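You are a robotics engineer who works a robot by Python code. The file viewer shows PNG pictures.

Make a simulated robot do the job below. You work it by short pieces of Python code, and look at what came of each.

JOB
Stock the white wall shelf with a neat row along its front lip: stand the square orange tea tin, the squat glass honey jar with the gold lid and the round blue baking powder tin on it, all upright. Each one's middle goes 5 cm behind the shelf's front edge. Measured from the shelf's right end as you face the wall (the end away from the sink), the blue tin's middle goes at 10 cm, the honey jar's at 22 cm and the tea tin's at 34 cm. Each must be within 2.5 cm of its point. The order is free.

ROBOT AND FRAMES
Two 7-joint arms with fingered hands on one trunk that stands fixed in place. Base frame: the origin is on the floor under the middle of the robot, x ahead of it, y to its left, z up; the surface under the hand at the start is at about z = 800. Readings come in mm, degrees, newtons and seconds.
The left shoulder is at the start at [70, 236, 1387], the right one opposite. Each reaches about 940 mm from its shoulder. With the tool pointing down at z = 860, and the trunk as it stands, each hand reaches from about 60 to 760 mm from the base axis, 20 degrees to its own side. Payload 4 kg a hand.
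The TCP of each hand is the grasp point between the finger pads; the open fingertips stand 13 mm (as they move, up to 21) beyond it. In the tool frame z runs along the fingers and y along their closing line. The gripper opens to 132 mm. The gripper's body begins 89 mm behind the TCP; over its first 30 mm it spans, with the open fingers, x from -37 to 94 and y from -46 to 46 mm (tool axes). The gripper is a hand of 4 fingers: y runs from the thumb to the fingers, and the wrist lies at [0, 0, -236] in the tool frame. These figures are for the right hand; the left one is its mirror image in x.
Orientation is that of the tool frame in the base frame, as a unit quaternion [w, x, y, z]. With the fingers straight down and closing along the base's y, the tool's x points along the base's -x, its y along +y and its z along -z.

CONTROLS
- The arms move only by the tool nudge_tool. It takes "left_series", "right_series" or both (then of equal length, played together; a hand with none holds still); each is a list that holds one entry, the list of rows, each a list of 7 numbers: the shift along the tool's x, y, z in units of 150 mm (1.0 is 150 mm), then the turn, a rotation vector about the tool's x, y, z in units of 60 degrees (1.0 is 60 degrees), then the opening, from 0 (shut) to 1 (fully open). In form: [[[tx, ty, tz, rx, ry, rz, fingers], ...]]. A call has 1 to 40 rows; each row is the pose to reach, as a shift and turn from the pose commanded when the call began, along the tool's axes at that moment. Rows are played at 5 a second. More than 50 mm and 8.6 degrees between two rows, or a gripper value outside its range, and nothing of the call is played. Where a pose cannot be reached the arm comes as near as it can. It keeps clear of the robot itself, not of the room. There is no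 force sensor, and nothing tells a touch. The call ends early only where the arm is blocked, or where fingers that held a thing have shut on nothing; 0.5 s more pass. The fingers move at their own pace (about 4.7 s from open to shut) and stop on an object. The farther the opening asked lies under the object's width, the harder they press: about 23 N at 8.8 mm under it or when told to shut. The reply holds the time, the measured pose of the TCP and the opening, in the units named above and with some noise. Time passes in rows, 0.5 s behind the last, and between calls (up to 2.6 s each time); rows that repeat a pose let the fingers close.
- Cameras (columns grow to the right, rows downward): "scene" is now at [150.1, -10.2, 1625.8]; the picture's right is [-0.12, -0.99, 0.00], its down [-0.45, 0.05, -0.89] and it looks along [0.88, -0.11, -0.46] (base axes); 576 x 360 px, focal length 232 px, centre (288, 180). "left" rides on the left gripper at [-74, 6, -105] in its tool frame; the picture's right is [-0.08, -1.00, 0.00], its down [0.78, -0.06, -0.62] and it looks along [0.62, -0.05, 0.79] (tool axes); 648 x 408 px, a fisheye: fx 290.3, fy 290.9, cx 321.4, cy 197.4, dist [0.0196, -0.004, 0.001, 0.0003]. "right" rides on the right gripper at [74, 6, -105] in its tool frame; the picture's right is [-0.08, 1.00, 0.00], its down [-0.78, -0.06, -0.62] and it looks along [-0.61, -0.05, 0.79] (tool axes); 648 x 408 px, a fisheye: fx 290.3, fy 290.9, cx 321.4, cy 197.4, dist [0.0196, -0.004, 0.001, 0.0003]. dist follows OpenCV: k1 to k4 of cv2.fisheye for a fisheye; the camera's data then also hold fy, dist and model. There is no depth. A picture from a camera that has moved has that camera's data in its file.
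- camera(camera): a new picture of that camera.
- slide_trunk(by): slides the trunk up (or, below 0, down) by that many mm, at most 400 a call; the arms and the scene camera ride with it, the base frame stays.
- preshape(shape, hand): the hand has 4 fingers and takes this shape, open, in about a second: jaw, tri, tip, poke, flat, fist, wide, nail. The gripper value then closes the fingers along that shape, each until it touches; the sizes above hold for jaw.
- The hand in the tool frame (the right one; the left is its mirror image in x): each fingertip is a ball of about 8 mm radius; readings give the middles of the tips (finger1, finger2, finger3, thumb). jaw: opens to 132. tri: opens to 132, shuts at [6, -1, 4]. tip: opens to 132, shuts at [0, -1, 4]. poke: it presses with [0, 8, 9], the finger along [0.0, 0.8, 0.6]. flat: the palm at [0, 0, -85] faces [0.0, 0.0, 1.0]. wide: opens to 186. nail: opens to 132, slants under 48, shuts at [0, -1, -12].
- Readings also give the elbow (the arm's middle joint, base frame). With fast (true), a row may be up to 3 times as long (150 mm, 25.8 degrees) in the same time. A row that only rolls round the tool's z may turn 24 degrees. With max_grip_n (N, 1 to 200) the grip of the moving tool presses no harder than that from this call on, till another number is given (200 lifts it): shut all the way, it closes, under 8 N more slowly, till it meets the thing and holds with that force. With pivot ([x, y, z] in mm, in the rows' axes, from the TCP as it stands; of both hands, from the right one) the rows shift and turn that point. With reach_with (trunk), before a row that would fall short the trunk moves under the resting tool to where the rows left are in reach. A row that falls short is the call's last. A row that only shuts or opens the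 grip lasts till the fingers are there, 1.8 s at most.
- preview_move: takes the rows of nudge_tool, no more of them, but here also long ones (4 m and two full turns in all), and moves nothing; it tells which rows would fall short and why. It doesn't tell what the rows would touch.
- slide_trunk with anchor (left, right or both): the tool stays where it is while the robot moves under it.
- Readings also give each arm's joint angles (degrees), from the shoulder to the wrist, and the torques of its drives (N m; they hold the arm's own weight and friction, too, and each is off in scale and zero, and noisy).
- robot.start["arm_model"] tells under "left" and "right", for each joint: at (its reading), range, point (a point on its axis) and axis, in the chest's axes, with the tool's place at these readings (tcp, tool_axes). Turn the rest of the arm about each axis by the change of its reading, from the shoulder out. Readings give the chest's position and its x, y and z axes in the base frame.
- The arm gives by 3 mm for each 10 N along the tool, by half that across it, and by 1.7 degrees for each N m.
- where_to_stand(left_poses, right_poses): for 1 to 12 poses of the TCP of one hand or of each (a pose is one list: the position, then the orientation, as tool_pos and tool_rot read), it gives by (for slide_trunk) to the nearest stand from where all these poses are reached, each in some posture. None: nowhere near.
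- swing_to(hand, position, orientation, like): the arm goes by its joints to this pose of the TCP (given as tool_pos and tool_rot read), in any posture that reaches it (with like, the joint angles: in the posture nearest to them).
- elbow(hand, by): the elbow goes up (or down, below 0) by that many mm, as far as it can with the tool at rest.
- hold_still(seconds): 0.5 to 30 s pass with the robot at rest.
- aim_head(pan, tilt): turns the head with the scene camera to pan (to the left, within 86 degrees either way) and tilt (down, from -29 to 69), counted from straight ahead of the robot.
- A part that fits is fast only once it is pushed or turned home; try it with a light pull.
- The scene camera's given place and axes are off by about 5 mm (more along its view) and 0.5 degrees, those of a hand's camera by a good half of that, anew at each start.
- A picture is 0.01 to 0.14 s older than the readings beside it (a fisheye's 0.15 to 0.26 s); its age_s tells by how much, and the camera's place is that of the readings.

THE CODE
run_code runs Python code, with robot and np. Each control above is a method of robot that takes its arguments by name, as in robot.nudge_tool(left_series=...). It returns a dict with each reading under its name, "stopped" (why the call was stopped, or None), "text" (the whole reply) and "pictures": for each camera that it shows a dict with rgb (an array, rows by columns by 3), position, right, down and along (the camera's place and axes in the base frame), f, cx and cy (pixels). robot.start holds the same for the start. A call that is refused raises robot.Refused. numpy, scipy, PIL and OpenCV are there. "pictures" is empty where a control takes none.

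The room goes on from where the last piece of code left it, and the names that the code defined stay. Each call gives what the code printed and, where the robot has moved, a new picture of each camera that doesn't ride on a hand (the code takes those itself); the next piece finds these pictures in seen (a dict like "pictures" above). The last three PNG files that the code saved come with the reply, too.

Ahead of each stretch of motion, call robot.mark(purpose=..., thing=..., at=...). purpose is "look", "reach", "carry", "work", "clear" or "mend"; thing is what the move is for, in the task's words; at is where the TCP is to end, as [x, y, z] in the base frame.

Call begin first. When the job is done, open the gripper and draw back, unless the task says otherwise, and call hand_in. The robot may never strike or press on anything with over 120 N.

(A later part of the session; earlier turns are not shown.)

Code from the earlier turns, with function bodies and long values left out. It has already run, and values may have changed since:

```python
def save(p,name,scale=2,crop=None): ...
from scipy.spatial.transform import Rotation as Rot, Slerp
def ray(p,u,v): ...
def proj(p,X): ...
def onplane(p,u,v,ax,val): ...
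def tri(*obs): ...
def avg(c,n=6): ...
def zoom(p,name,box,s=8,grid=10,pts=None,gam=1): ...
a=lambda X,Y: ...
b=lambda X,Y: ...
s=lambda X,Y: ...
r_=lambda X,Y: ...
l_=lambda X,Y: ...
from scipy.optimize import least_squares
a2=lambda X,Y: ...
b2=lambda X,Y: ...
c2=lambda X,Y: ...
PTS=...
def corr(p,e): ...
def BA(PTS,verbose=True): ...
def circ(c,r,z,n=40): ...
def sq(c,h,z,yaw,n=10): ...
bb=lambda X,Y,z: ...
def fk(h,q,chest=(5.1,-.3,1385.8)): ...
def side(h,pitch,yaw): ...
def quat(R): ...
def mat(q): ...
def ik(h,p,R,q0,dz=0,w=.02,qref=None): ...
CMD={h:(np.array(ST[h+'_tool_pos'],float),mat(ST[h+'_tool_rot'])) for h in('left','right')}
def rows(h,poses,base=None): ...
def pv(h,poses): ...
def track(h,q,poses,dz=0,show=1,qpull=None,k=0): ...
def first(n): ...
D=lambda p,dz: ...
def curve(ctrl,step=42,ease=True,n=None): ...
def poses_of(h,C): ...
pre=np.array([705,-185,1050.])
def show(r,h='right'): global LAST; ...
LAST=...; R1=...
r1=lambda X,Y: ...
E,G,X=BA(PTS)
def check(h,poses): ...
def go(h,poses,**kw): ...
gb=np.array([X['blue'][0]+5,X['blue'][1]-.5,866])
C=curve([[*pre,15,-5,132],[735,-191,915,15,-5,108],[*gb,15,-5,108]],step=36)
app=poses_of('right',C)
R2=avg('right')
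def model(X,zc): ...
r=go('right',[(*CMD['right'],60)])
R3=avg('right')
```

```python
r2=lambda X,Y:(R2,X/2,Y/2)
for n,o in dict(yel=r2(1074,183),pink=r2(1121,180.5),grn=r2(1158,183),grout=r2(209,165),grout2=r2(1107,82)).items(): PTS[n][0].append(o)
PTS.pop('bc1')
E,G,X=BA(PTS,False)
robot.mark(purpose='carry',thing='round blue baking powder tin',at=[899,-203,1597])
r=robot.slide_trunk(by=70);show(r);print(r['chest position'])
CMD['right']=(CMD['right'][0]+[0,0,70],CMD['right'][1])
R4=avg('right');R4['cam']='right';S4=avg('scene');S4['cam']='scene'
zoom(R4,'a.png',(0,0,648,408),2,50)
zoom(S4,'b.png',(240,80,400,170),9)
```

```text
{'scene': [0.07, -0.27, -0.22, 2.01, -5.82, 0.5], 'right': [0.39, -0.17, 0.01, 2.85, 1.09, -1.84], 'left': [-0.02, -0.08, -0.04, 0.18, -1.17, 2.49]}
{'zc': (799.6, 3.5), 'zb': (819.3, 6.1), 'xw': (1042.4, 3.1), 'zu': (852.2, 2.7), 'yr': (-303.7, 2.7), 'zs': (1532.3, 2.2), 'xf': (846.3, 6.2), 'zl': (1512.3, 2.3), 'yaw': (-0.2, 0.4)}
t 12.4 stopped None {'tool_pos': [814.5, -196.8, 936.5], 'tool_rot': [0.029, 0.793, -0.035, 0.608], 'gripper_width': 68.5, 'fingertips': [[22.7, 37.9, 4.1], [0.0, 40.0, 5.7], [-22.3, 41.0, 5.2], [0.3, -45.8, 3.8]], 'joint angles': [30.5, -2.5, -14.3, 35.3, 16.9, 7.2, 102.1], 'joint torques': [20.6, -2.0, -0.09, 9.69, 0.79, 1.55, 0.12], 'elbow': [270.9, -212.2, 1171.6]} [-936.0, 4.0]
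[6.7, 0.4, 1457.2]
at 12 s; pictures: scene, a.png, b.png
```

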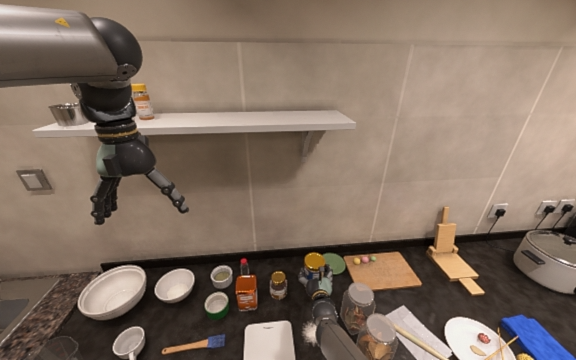

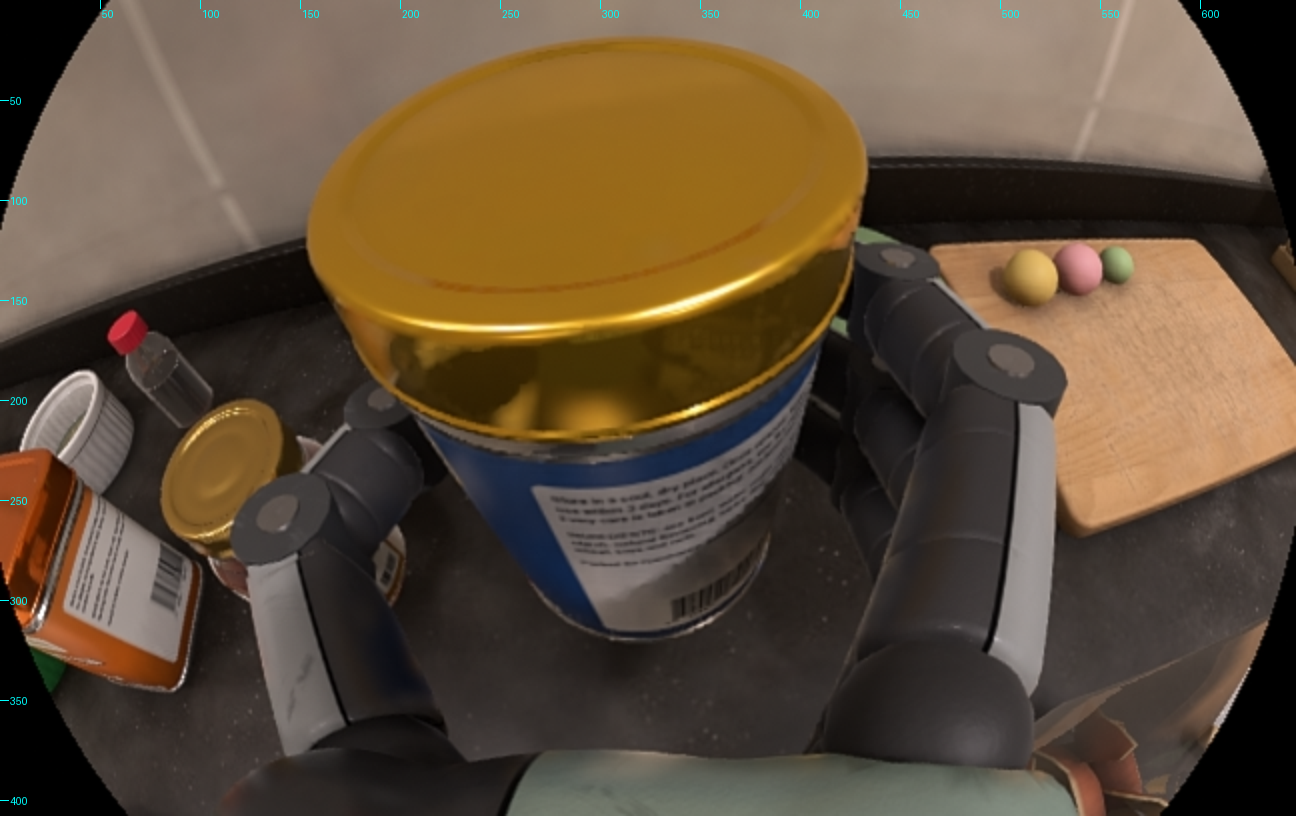

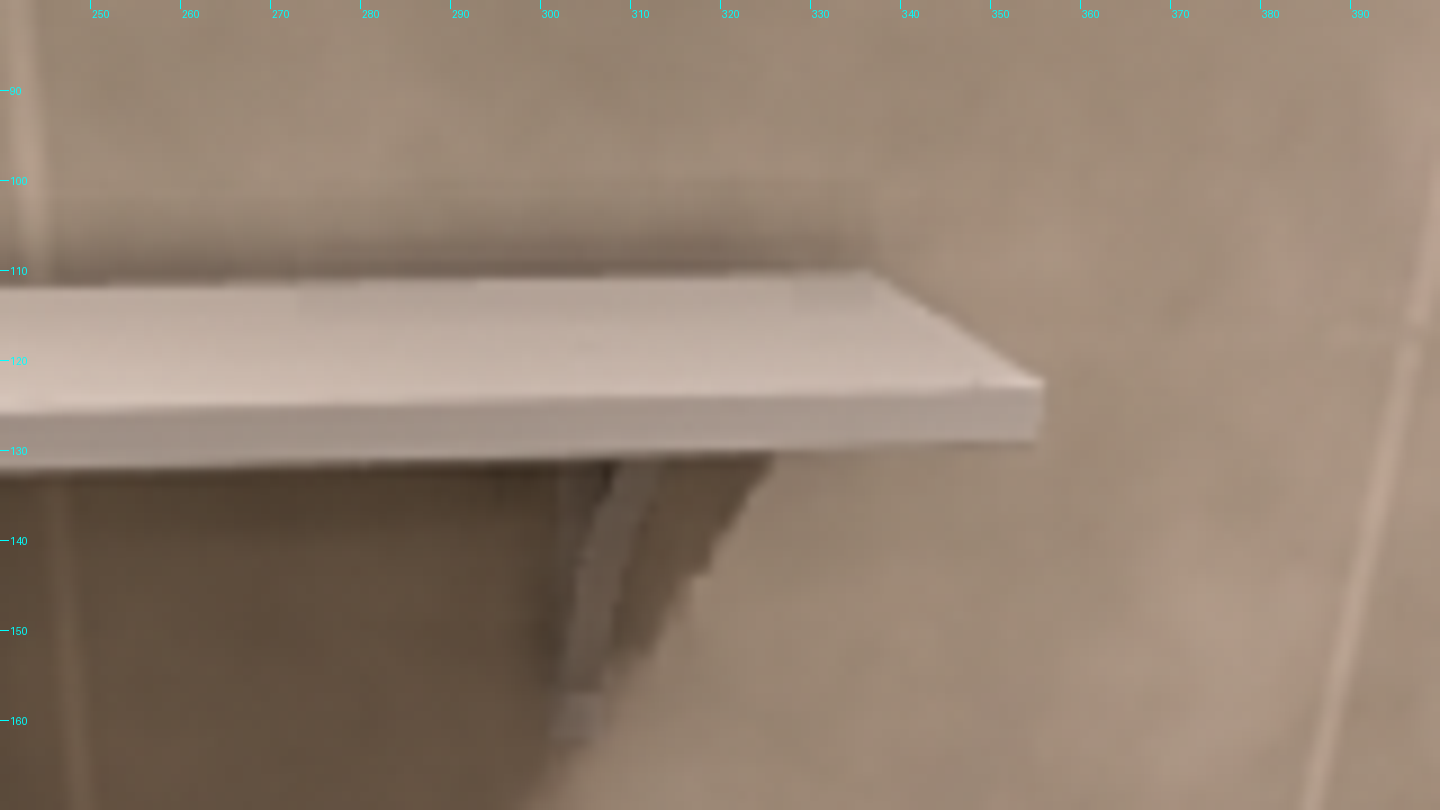

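```python
s4=lambda X,Y:(S4,240+X/9,80+Y/9)
for n,o in dict(shBR=s4(869,272),shFR=s4(1045,384),shFRb=s4(1039,441)).items(): PTS[n][0].append(o)
E,G,X=BA(PTS,False)
pc=CMD['right'][0]
C=curve([[*pc,15,-5,60],[790,-199,1200,15,-3,60],[772,-201,1520,15,0,60],[772,-203,1655,15,0,60],[890,-203,1622,15,0,60]],step=44)
car=poses_of('right',C);print(C[:,:3].round().tolist());t=pv('right',car+[((902,-203,1598),car[-1][1],60)]);print(check('right',car),t)
if t.startswith('every row'):
    r=go('right',car)
    R5=avg('right');R5['cam']='right';S5=avg('scene');S5['cam']='scene'
    def shelfpts(G):
        yy=np.arange(G['yr'],G['yr']+900,20);xx=np.arange(G['xf'],G['xw'],20)
        return np.r_[[[G['xf'],y,G['zs']] for y in yy],[[G['xw'],y,G['zs']] for y in yy],[[x,G['yr'],G['zs']] for x in xx]]
    zoom(corr(R5,E['right']),'a.png',(0,0,648,408),2,50,pts=shelfpts(G))
    zoom(S5,'b.png',(240,60,400,150),9)
```

```text
{'scene': [0.08, -0.26, -0.23, 1.87, -5.56, 0.63], 'right': [0.39, -0.17, 0.01, 2.8, 1.06, -1.9], 'left': [-0.02, -0.08, -0.04, 0.21, -1.16, 2.54]}
{'zc': (799.7, 3.5), 'zb': (819.4, 6.1), 'xw': (1042.4, 3.0), 'zu': (852.3, 2.7), 'yr': (-301.8, 2.1), 'zs': (1532.5, 2.2), 'xf': (841.5, 5.0), 'zl': (1512.8, 2.3), 'yaw': (-0.2, 0.4)}
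[[813.0, -199.0, 950.0], [810.0, -199.0, 979.0], [807.0, -199.0, 1022.0], [803.0, -199.0, 1065.0], [799.0, -199.0, 1108.0], [796.0, -199.0, 1151.0], [792.0, -199.0, 1194.0], [789.0, -199.0, 1237.0], [786.0, -200.0, 1280.0], [783.0, -200.0, 1323.0], [781.0, -200.0, 1367.0], [778.0, -200.0, 1410.0], [776.0, -201.0, 1453.0], [774.0, -201.0, 1496.0], [773.0, -201.0, 1539.0], [772.0, -202.0, 1582.0], [785.0, -203.0, 1622.0], [826.0, -203.0, 1633.0], [858.0, -203.0, 1629.0], [880.0, -203.0, 1625.0], [890.0, -203.0, 1622.0]]
(21, np.float64(43.2), np.float64(0.4)) every row is in reach
right fingertips at the last pose, as now bent (base frame): [[913.0, -241.0, 1620.0], [907.0, -243.0, 1598.0], [901.0, -244.0, 1575.0], [906.0, -157.0, 1598.0]]
t 17.8 stopped None {'tool_pos': [890.4, -202.7, 1623.2], 'tool_rot': [0.001, 0.793, 0.002, 0.61], 'gripper_width': 68.6, 'fingertips': [[22.7, 37.9, 4.1], [0.0, 40.0, 5.7], [-22.3, 41.0, 5.2], [0.3, -45.8, 3.8]], 'joint angles': [78.2, -2.8, -2.8, 65.4, 7.3, -68.1, 86.0], 'joint torques': [28.36, -0.54, 0.26, 7.86, -0.18, 1.79, 0.13], 'elbow': [419.0, -214.5, 1417.4]} [-936.0, 4.0]
err [0.4 0.3 1.2] [-0.23 -0.14  0.11]
at 18 s; pictures: scene, a.png, b.png
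```

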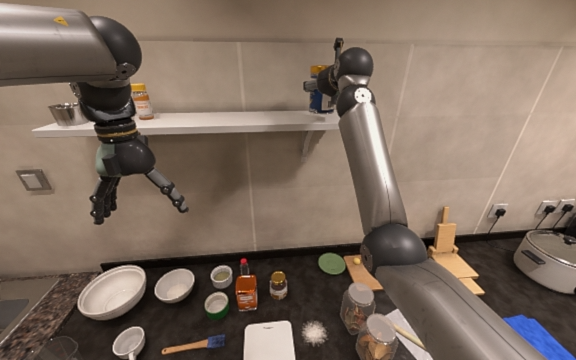

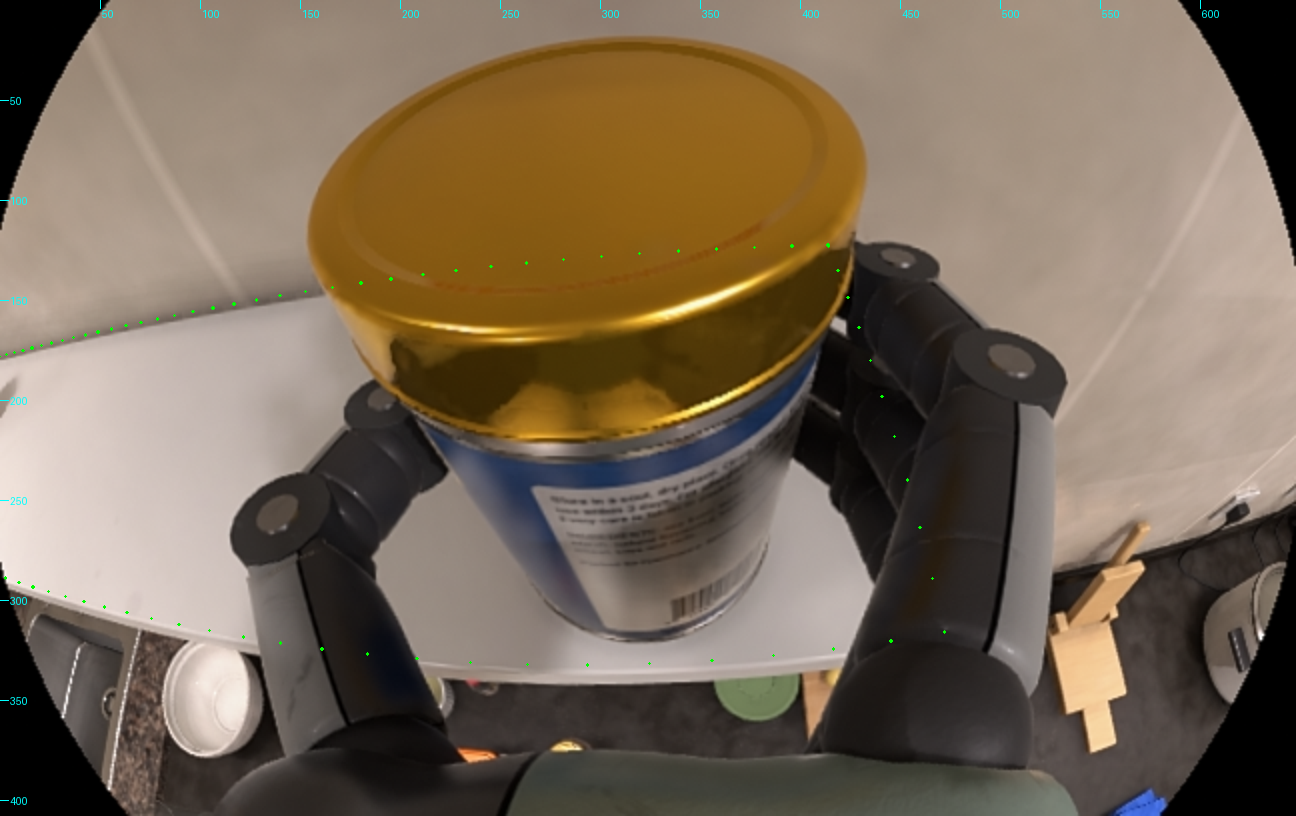

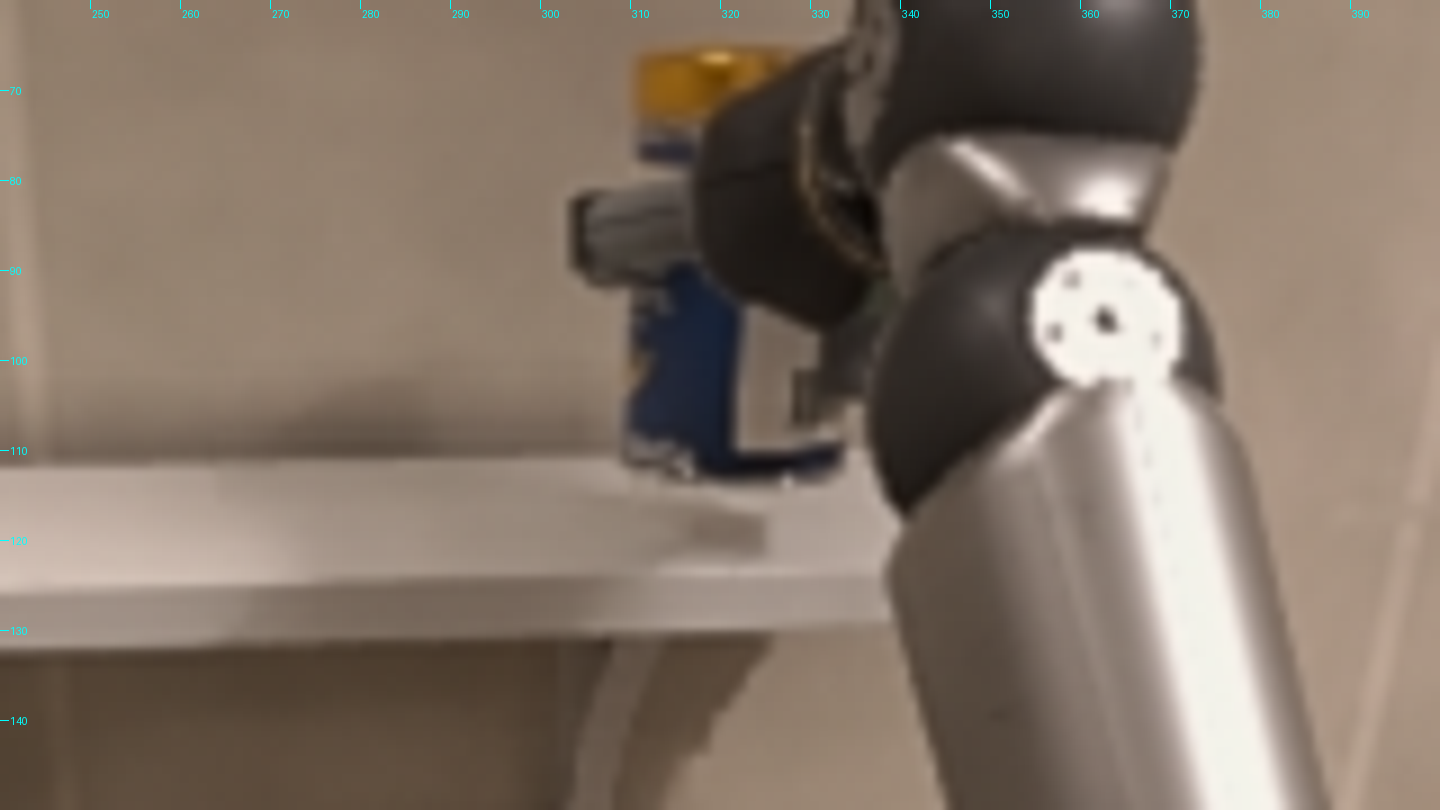

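```python
r5=lambda X,Y:(R5,X/2,Y/2)
def edge(p,u,v,n=5):
    g=p['rgb'][int(v)-n:int(v)+n+1,int(u)].mean(1);d=np.abs(np.diff(g));i=d.argmax();lo=max(0,i-1);w=d[lo:i+2]
    return (p,int(u)+.5,int(v)-n+1+float((w*np.arange(lo,lo+len(w))).sum()/w.sum()))
for i,(u,v) in enumerate([(270,341),(320,341),(350,340),(76,316),(30,301)]):
    o=edge(R5,u,v);print(o[1:]);PTS['f5_%d'%i]=([o],{0:('xf',0,.5),2:('zl',0,.3)})
for i,(u,v) in enumerate([(150,150),(100,158),(40,171)]):
    o=edge(R5,u,v);print(o[1:]);PTS['b5_%d'%i]=([o],{0:('xw',0,1.5),2:('zs',0,.3)})
E,G,X=BA(PTS,False)
R5c=corr(R5,E['right']);S5c=corr(S5,E['scene'])
# tin bottom rim: circle fit from both views
obs=[(R5c,x/2,y/2) for x,y in[(545,600),(575,625),(635,642),(690,632),(735,603),(762,562)]]+[(S5c,240+x/9,60+y/9) for x,y in[(660,477),(700,481),(740,482),(780,480),(820,474)]]
def f(x): return [np.linalg.norm(onplane(p,u,v,2,x[2])[:2]-x[:2])-x[3] for p,u,v in obs[:6]]+[.2*(np.linalg.norm(onplane(p,u,v,2,x[2])[:2]-x[:2])-x[3]) for p,u,v in obs[6:]]+[(x[3]-37.5)*.5]
s_=least_squares(f,[883,-201,1556,37.5]);print(s_.x.round(1),s_.fun.round(1),'offset from TCP',(s_.x[:3]-LAST['right_tool_pos']).round(1))
R3c=corr(R3,E['right'])
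print([onplane(R3c,x/2,y/2,2,800).round(1) for x,y in[(545,600),(635,644),(735,607)]])
zoom(R5c,'a.png',(180,230,460,370),5,20,pts=np.r_[shelfpts(G),circ(s_.x,s_.x[3],s_.x[2])])
```

```text
(270.5, 341.99179620034545)
(320.5, 342.0609613130129)
(350.5, 340.86358197048264)
(76.5, 316.2808747855918)
(30.5, 303.07627711686496)
(150.5, 149.46973365617433)
(100.5, 158.25994449583717)
(40.5, 170.70805617147082)
{'scene': [0.08, -0.25, -0.24, 1.98, -5.24, 2.02], 'right': [0.35, -0.21, 0.0, 3.27, 0.41, -2.12], 'left': [-0.02, -0.06, 0.01, 0.55, -1.09, 2.89]}
{'zc': (800.7, 3.5), 'zb': (819.9, 6.1), 'xw': (1038.0, 2.2), 'zu': (853.6, 2.7), 'yr': (-300.8, 1.5), 'zs': (1532.0, 2.2), 'xf': (838.6, 1.9), 'zl': (1512.8, 2.2), 'yaw': (-0.0, 0.2)}
[ 881.1 -202.5 1559.9   38.4] [ 0.   0.   0.  -0.1  0.1  0.3  0.8  0.4 -0.  -0.5 -0.8  0.5] offset from TCP [ -9.3   0.2 -63.3]
[array([ 786.6, -164.6,  800. ]), array([ 770.2, -190.2,  800. ]), array([ 777.2, -220.2,  800. ])]
at 18 s; pictures: a.png
```

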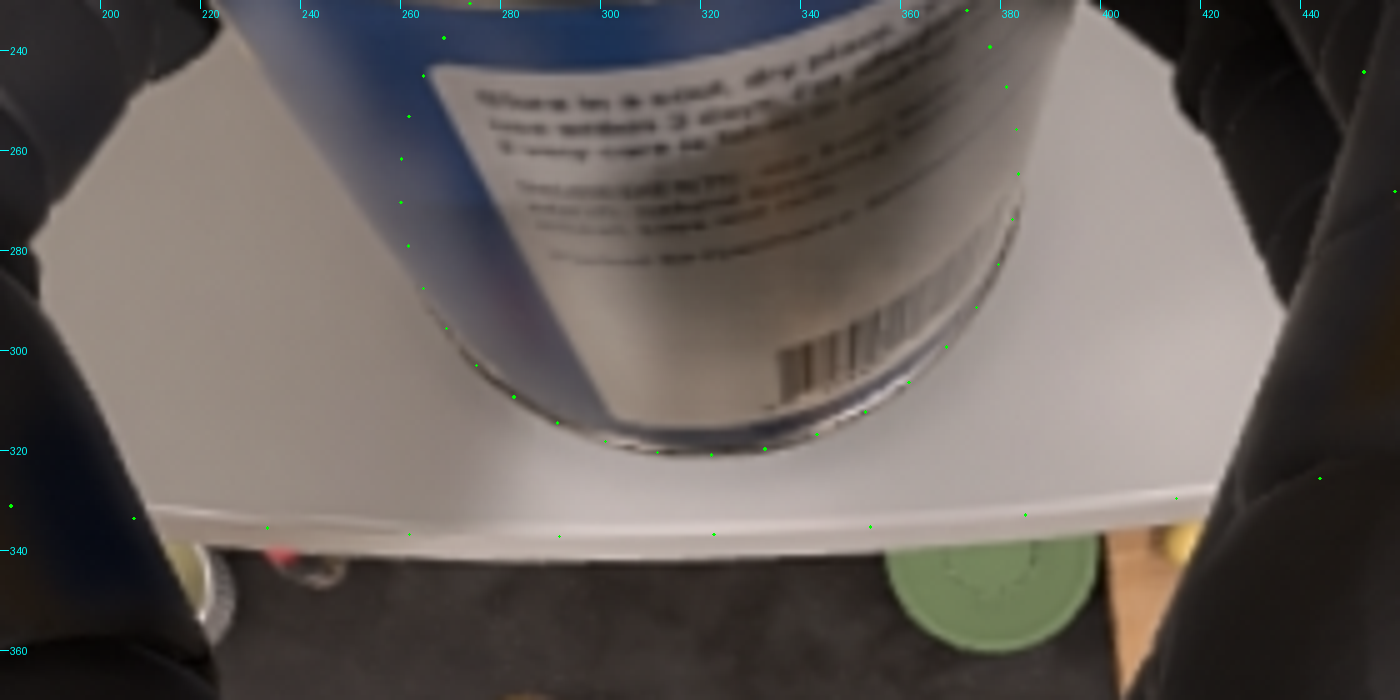

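```python
pc=CMD['right'][0]
C=curve([[*pc,15,0,60],[897,-201.3,1616,15,0,60],[897,-201.3,1595,15,0,60]],step=10)
print(C[:,:3].round(1).tolist())
r=go('right',poses_of('right',C))
R6=avg('right');R6['cam']='right';S6=avg('scene');S6['cam']='scene'
tp=circ([888.6,-200.8],38.4,G['zs'])
zoom(corr(R6,E['right']),'a.png',(0,0,648,408),2,50,pts=np.r_[shelfpts(G),tp])
zoom(corr(S6,E['scene']),'b.png',(270,65,370,140),13,pts=np.r_[shelfpts(G),tp])
```

```text
[[891.8, -202.6, 1620.0], [894.3, -201.9, 1615.2], [896.2, -201.5, 1607.3], [896.8, -201.3, 1601.1], [897.0, -201.3, 1597.1], [897.0, -201.3, 1595.0]]
t 19.3 stopped None {'tool_pos': [897.8, -200.8, 1596.8], 'tool_rot': [0.001, 0.792, 0.002, 0.61], 'gripper_width': 68.6, 'fingertips': [[22.7, 37.9, 4.1], [0.0, 40.0, 5.7], [-22.3, 41.0, 5.2], [0.3, -45.8, 3.8]], 'joint angles': [75.4, -3.0, -2.8, 66.1, 7.6, -65.9, 85.6], 'joint torques': [25.81, -1.23, 0.27, 6.91, -0.14, 1.25, 0.13], 'elbow': [415.8, -216.0, 1399.8]} [-936.0, 4.0]
err [0.8 0.5 1.8] [-0.23 -0.21  0.11]
at 19 s; pictures: scene, a.png, b.png
```

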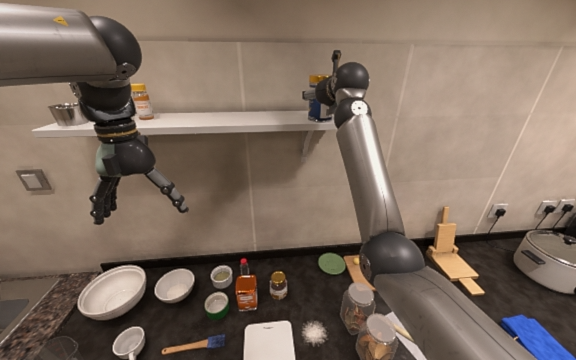

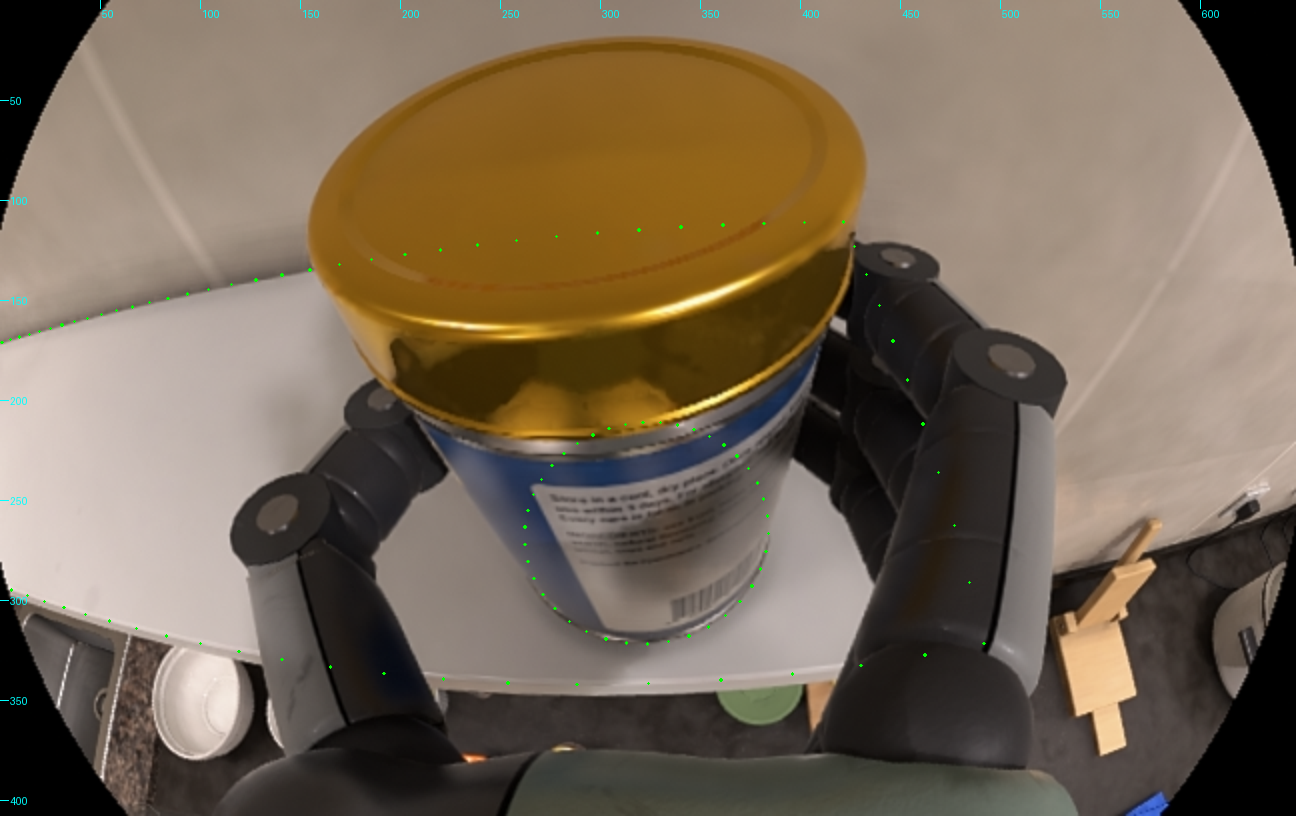

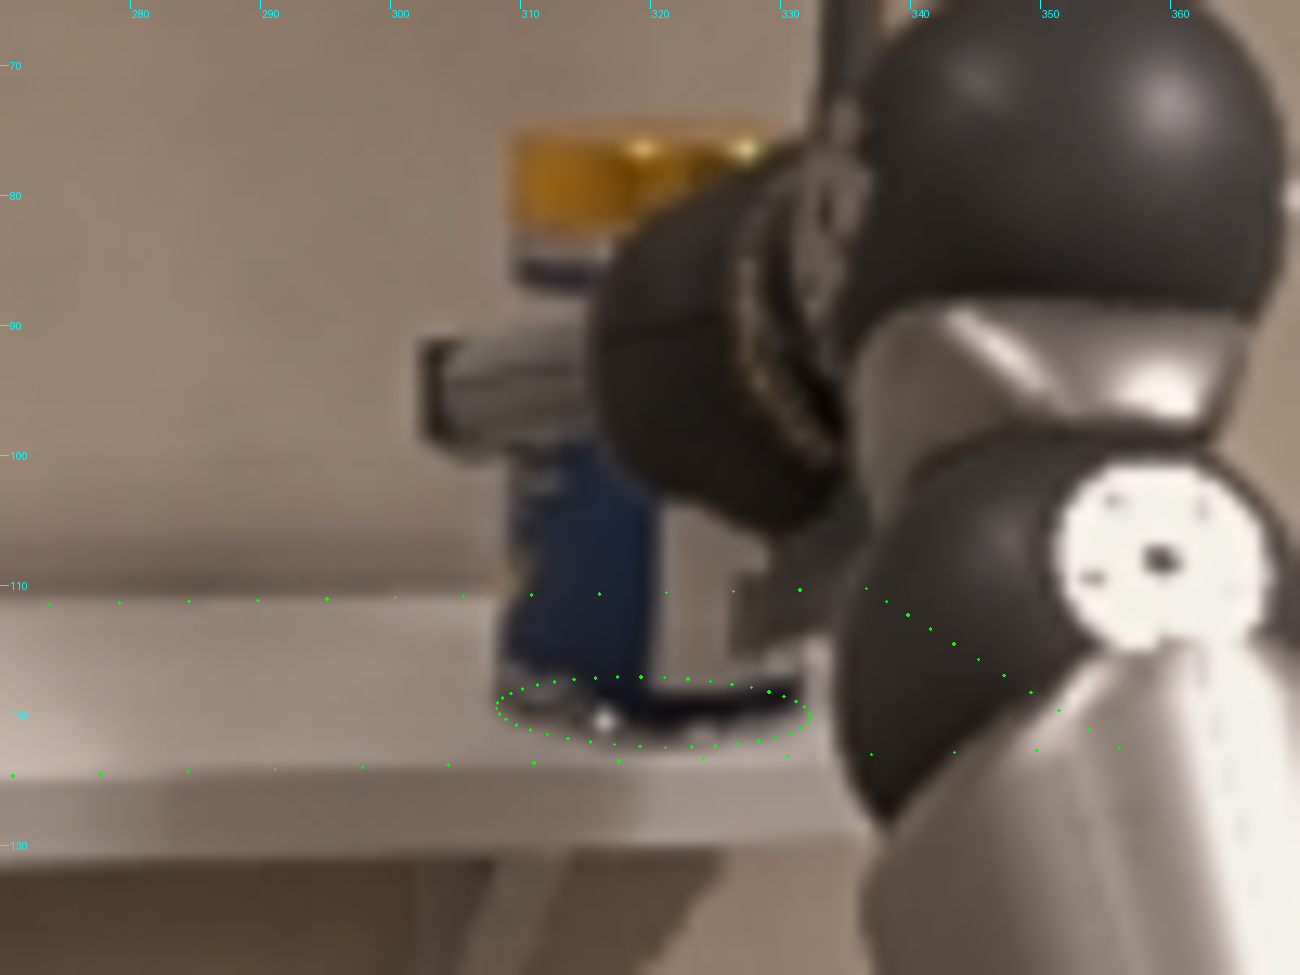

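```python
pc=CMD['right'][0]
robot.mark(purpose='clear',thing='round blue baking powder tin',at=[785,-201,1602])
C=curve([[*pc,15,0,102],[785,-201,1602,15,0,102]],step=36)
r=go('right',[(*CMD['right'],102)]+poses_of('right',C))
R7=avg('right');R7['cam']='right';S7=avg('scene');S7['cam']='scene'
zoom(corr(R7,E['right']),'a.png',(0,0,648,408),2,50,pts=np.r_[shelfpts(G),tp])
zoom(corr(R2,E['right']),'b.png',(0,110,200,310),5,20,pts=np.r_[circ(X['honey'],28,X['honey'][2]),circ(X['honey'],35,803),circ(X['honey'],35,868)],gam=.7);print(X['honey'],X['tea'])
```

```text
t 23.1 stopped None {'tool_pos': [786.6, -201.0, 1604.0], 'tool_rot': [0.001, 0.794, 0.001, 0.608], 'gripper_width': 102.8, 'fingertips': [[22.8, 58.9, 6.2], [-0.4, 59.0, 6.3], [-22.7, 59.1, 6.7], [-0.1, -60.2, 4.0]], 'joint angles': [66.1, 0.1, -7.7, 94.0, 12.9, -85.0, 84.6], 'joint torques': [21.78, -0.41, 0.54, 4.51, 0.02, 0.81, 0.19], 'elbow': [401.2, -231.0, 1342.6]} [-936.0, 4.0]
err [1.6 0.  2. ] [-0.16  0.11  0.02]
[831.76149501 -50.6089515  894.34031983] [799.84628543  79.02448092 914.62124855]
at 23 s; pictures: scene, a.png, b.png
```

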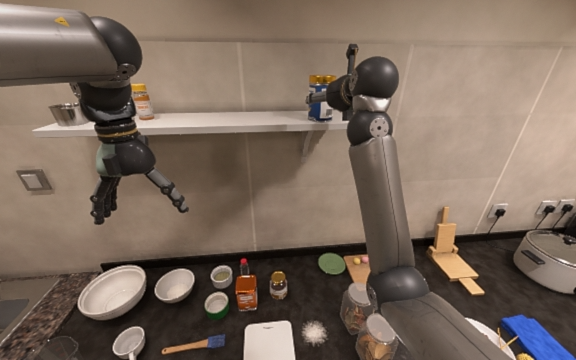

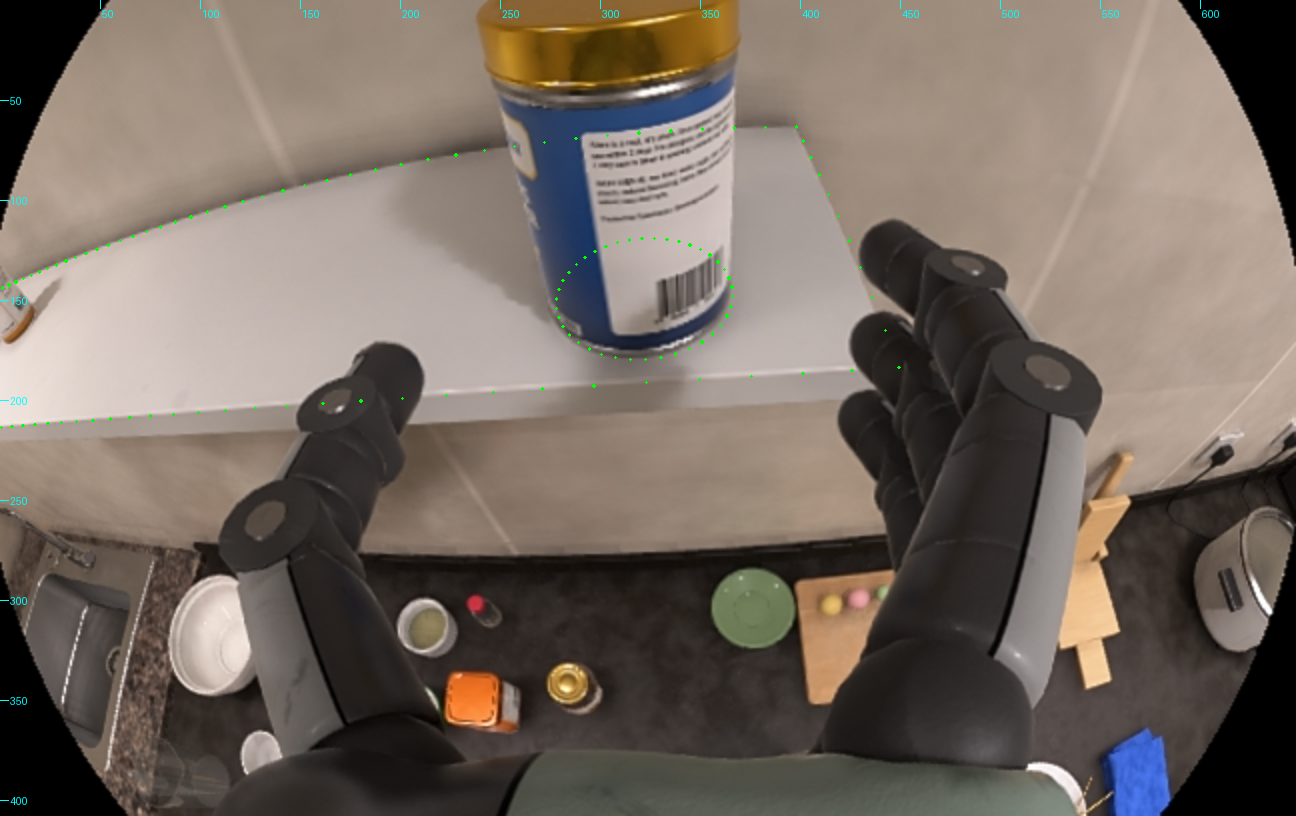

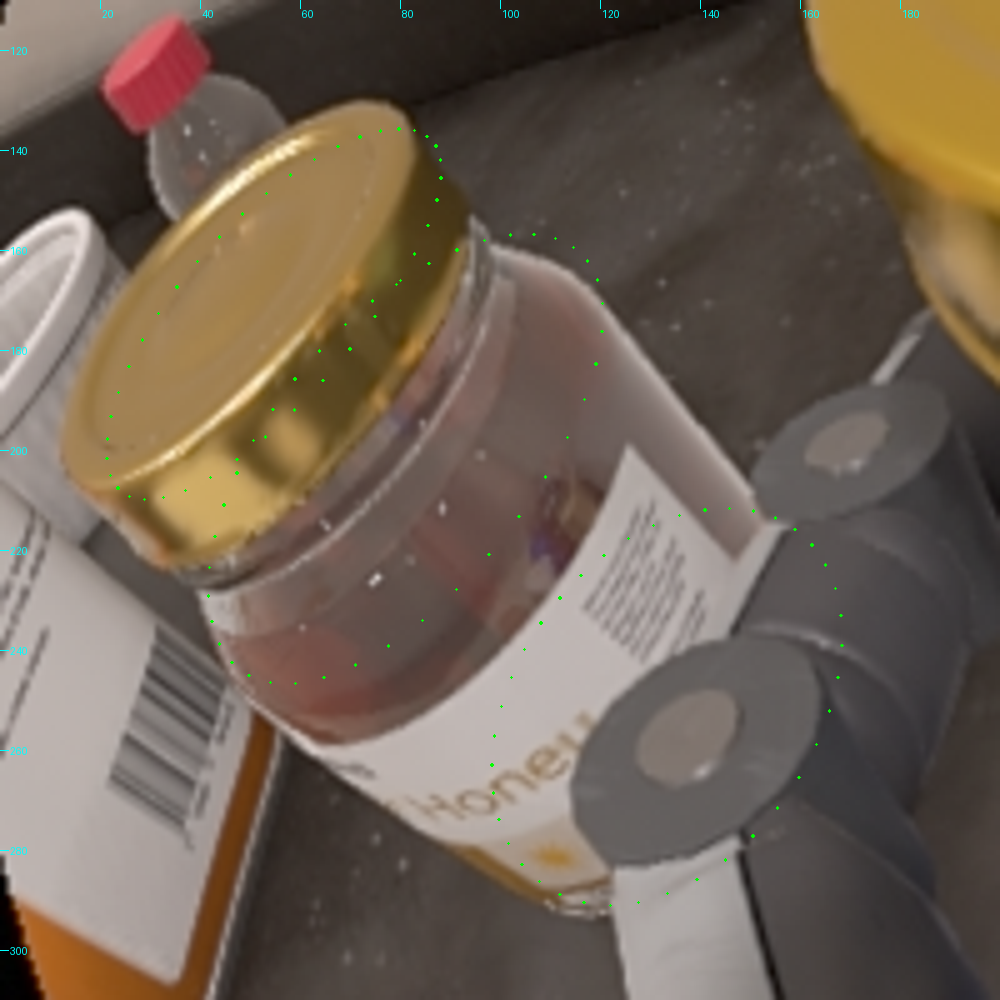

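```python
def intool(p,r,u,v,xt):
    o,d=ray(p,u,v);Rm=mat(r['right_tool_rot']);o=Rm.T@(o-r['right_tool_pos']);d=Rm.T@d;return (o+d*(xt-o[0])/d[0]).round(1)
print('knuckles',intool(corr(R7,E['right']),LAST,550,197,32),intool(corr(R7,E['right']),LAST,503,137,31),intool(corr(R7,E['right']),LAST,110,270,10))
pc=CMD['right'][0]
C=curve([[*pc,15,0,102],[765,-190,1540,15,0,102],[752,-64,1130,15,10,100]],step=44)
dn=poses_of('right',C);Rh=side('right',15,10)
t=pv('right',dn+[((835,-49.5,839+210),Rh,100)]);print(check('right',dn),t)
if t.startswith('every row'):
    robot.mark(purpose='reach',thing='squat glass honey jar with the gold lid',at=[835,-50,839])
    r=go('right',dn)
    if not r['stopped'] and r['right_elbow'][2]>1090:
        r=robot.slide_trunk(by=-210);show(r);CMD['right']=(CMD['right'][0]+[0,0,-210],CMD['right'][1])
        R8=avg('right');R8['cam']='right';S8=avg('scene');S8['cam']='scene'
        hc=[830,-50]
        zoom(corr(R8,E['right']),'a.png',(0,0,648,408),2,50,pts=np.r_[circ(hc,28,900),circ(hc,35,804),sq(X['tea'],39,914,0),sq(X['tea'],38,801,0)])
```

```text
knuckles [ 32.   66.9 -58.3] [ 31.   71.9 -21.8] [ 10.  -71.  -57.8]
(14, np.float64(42.9), np.float64(1.0)) every row is in reach
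right fingertips at the last pose, as now bent (base frame): [[857.0, -105.0, 1071.0], [851.0, -106.0, 1048.0], [845.0, -107.0, 1026.0], [828.0, 11.0, 1049.0]]
t 26.5 stopped None {'tool_pos': [751.7, -63.7, 1131.1], 'tool_rot': [-0.052, 0.79, 0.07, 0.607], 'gripper_width': 101.4, 'fingertips': [[23.6, 57.7, 5.6], [-0.1, 57.7, 5.9], [-22.6, 58.2, 5.0], [0.2, -60.4, 3.4]], 'joint angles': [15.2, -0.8, -21.2, 90.8, 10.7, -30.7, 91.8], 'joint torques': [15.3, -4.32, 0.86, 8.65, 0.01, 0.82, 0.17], 'elbow': [189.9, -219.6, 1128.0]} [-936.0, 4.0]
err [-0.3  0.3  1.1] [-0.15 -0.09  0.  ]
t 29.6 stopped None {'tool_pos': [751.5, -62.2, 921.7], 'tool_rot': [-0.052, 0.79, 0.071, 0.607], 'gripper_width': 101.4, 'fingertips': [[23.6, 57.7, 5.6], [-0.1, 57.7, 5.9], [-22.6, 58.2, 5.0], [0.2, -60.4, 3.4]], 'joint angles': [15.5, -0.4, -21.7, 90.7, 10.9, -30.8, 92.3], 'joint torques': [14.66, -4.46, 0.72, 8.67, 0.2, 1.02, 0.15], 'elbow': [192.3, -220.7, 915.1]} [-726.0, 214.0]
at 30 s; pictures: scene, a.png
```

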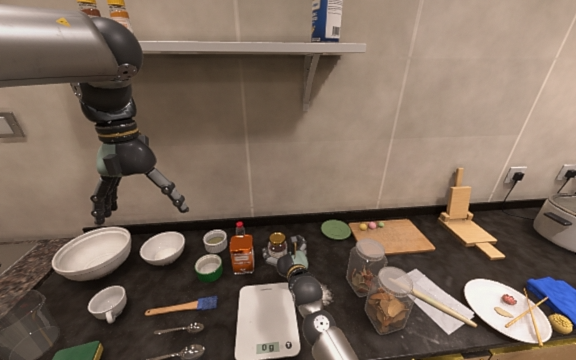

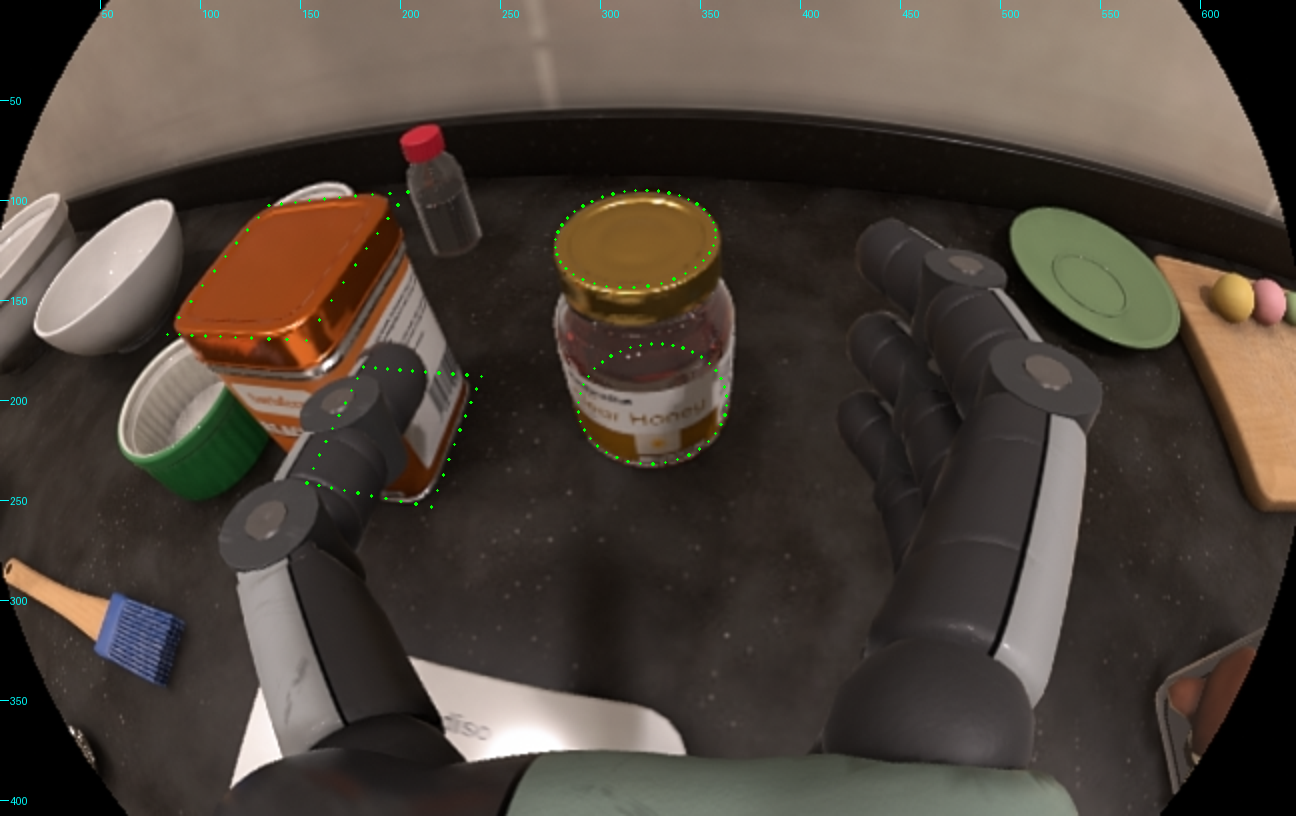

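```python
pc=CMD['right'][0];gh=np.array([833.5,-51,839])
C=curve([[*pc,15,10,100],[778,-60.5,858,15,10,100],[*gh,15,10,100]],step=30)
ap=poses_of('right',C);ap+=[(gh,Rh,100),(gh,Rh,52)]
print(C[:,:3].round().tolist(),check('right',ap))
r=go('right',ap[:-2]+ap[-1:]);Gh=r
R9=avg('right');R9['cam']='right'
zoom(corr(R9,E['right']),'a.png',(0,0,648,408),2,50,pts=np.r_[circ(hc,28,900),circ(hc,35,804),sq(X['tea'],39,914,0),sq(X['tea'],38,801,0)])
```

```text
[[756.0, -64.0, 912.0], [764.0, -62.0, 896.0], [779.0, -60.0, 875.0], [799.0, -57.0, 857.0], [815.0, -54.0, 847.0], [827.0, -52.0, 841.0], [834.0, -51.0, 839.0]] (9, np.float64(26.5), np.float64(0.0))
t 33.2 stopped None {'tool_pos': [833.8, -50.3, 839.9], 'tool_rot': [-0.05, 0.791, 0.069, 0.606], 'gripper_width': 61.0, 'fingertips': [[23.6, 34.7, 4.5], [0.2, 36.2, 5.2], [-23.8, 35.7, 4.8], [-0.4, -42.2, 4.2]], 'joint angles': [29.4, -5.5, -18.9, 56.0, 7.9, -11.1, 95.1], 'joint torques': [18.05, -6.13, -0.55, 9.22, -0.24, 0.84, 0.12], 'elbow': [264.5, -194.1, 959.1]} [-726.0, 214.0]
err [0.3 0.7 0.9] [-0.27  0.06 -0.23]
at 33 s; pictures: scene, a.png
```

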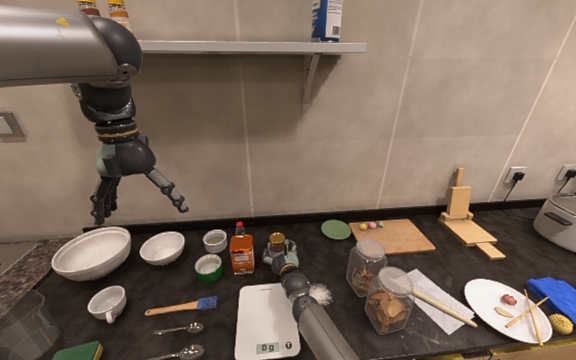

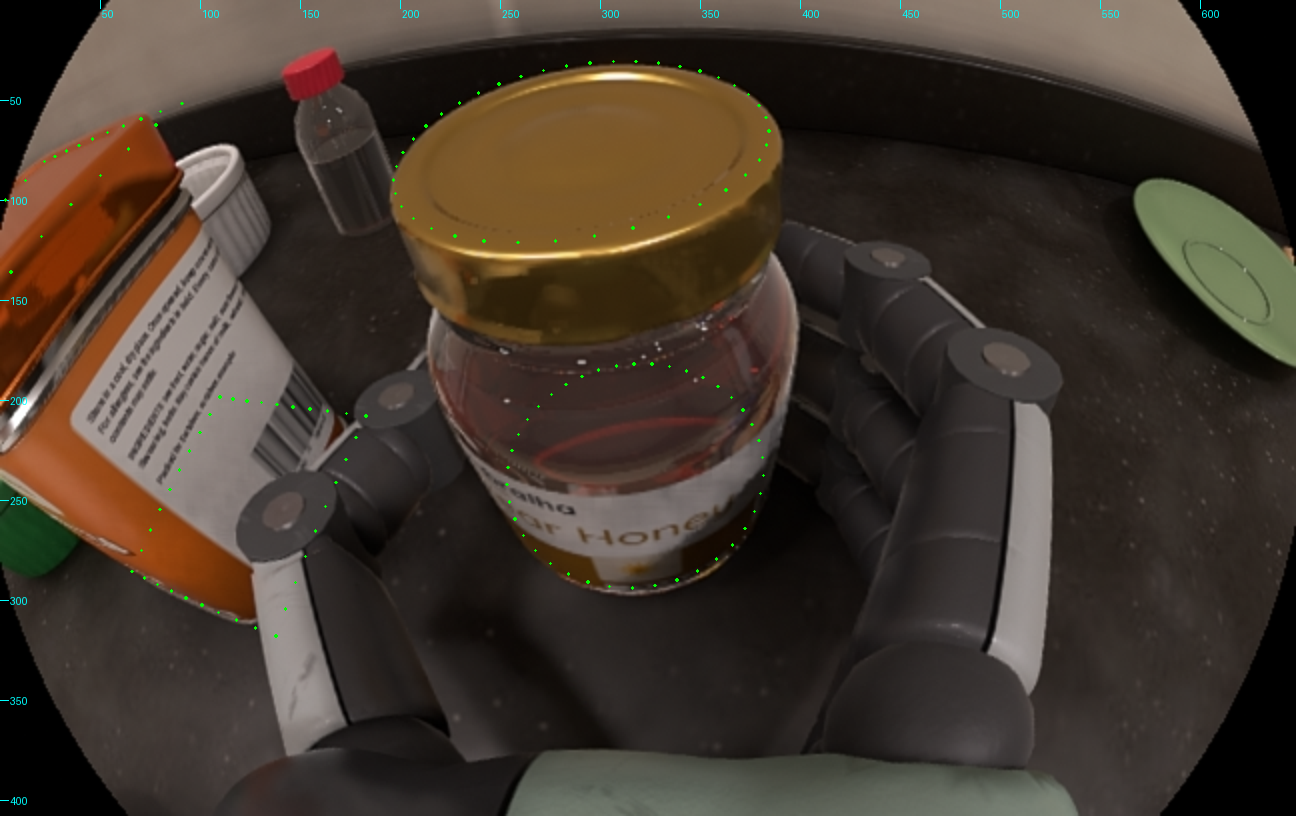

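```python
robot.mark(purpose='carry',thing='squat glass honey jar with the gold lid',at=[895,-82,1568])
r=robot.slide_trunk(by=210);show(r);CMD['right']=(CMD['right'][0]+[0,0,210],CMD['right'][1])
R10=avg('right');R10['cam']='right'
zoom(R10,'a.png',(0,0,648,408),2,50)
pc=CMD['right'][0]
C=curve([[*pc,15,10,50],[790,-65,1280,15,6,50],[775,-78,1495,15,2,50],[775,-81,1628,15,0,50],[889,-82,1592,15,0,50]],step=44)
car=poses_of('right',C);print(C[:,:3].round().tolist());t=pv('right',car+[((897,-82,1567),car[-1][1],50)]);print(check('right',car),t)
```

```text
t 36.4 stopped None {'tool_pos': [833.8, -50.8, 1047.8], 'tool_rot': [-0.052, 0.791, 0.07, 0.606], 'gripper_width': 60.4, 'fingertips': [[23.3, 34.3, 4.4], [0.2, 36.2, 5.2], [-23.8, 35.7, 4.8], [-0.4, -42.2, 4.2]], 'joint angles': [29.4, -5.0, -20.0, 56.1, 8.3, -11.1, 96.2], 'joint torques': [22.54, -5.49, 0.7, 12.25, 0.5, 2.03, 0.13], 'elbow': [263.3, -194.7, 1169.8]} [-936.0, 4.0]
[[831.0, -52.0, 1063.0], [826.0, -54.0, 1091.0], [818.0, -56.0, 1132.0], [811.0, -59.0, 1174.0], [804.0, -61.0, 1216.0], [798.0, -64.0, 1258.0], [792.0, -66.0, 1300.0], [787.0, -69.0, 1342.0], [783.0, -71.0, 1385.0], [780.0, -74.0, 1427.0], [778.0, -76.0, 1469.0], [776.0, -78.0, 1512.0], [775.0, -79.0, 1554.0], [787.0, -80.0, 1594.0], [827.0, -81.0, 1605.0], [858.0, -82.0, 1600.0], [879.0, -82.0, 1595.0], [889.0, -82.0, 1592.0]]
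(18, np.float64(42.5), np.float64(0.8)) every row is in reach
right fingertips at the last pose, as now bent (base frame): [[908.0, -115.0, 1588.0], [902.0, -117.0, 1566.0], [896.0, -117.0, 1544.0], [901.0, -38.0, 1566.0]]
at 36 s; pictures: scene, a.png
```

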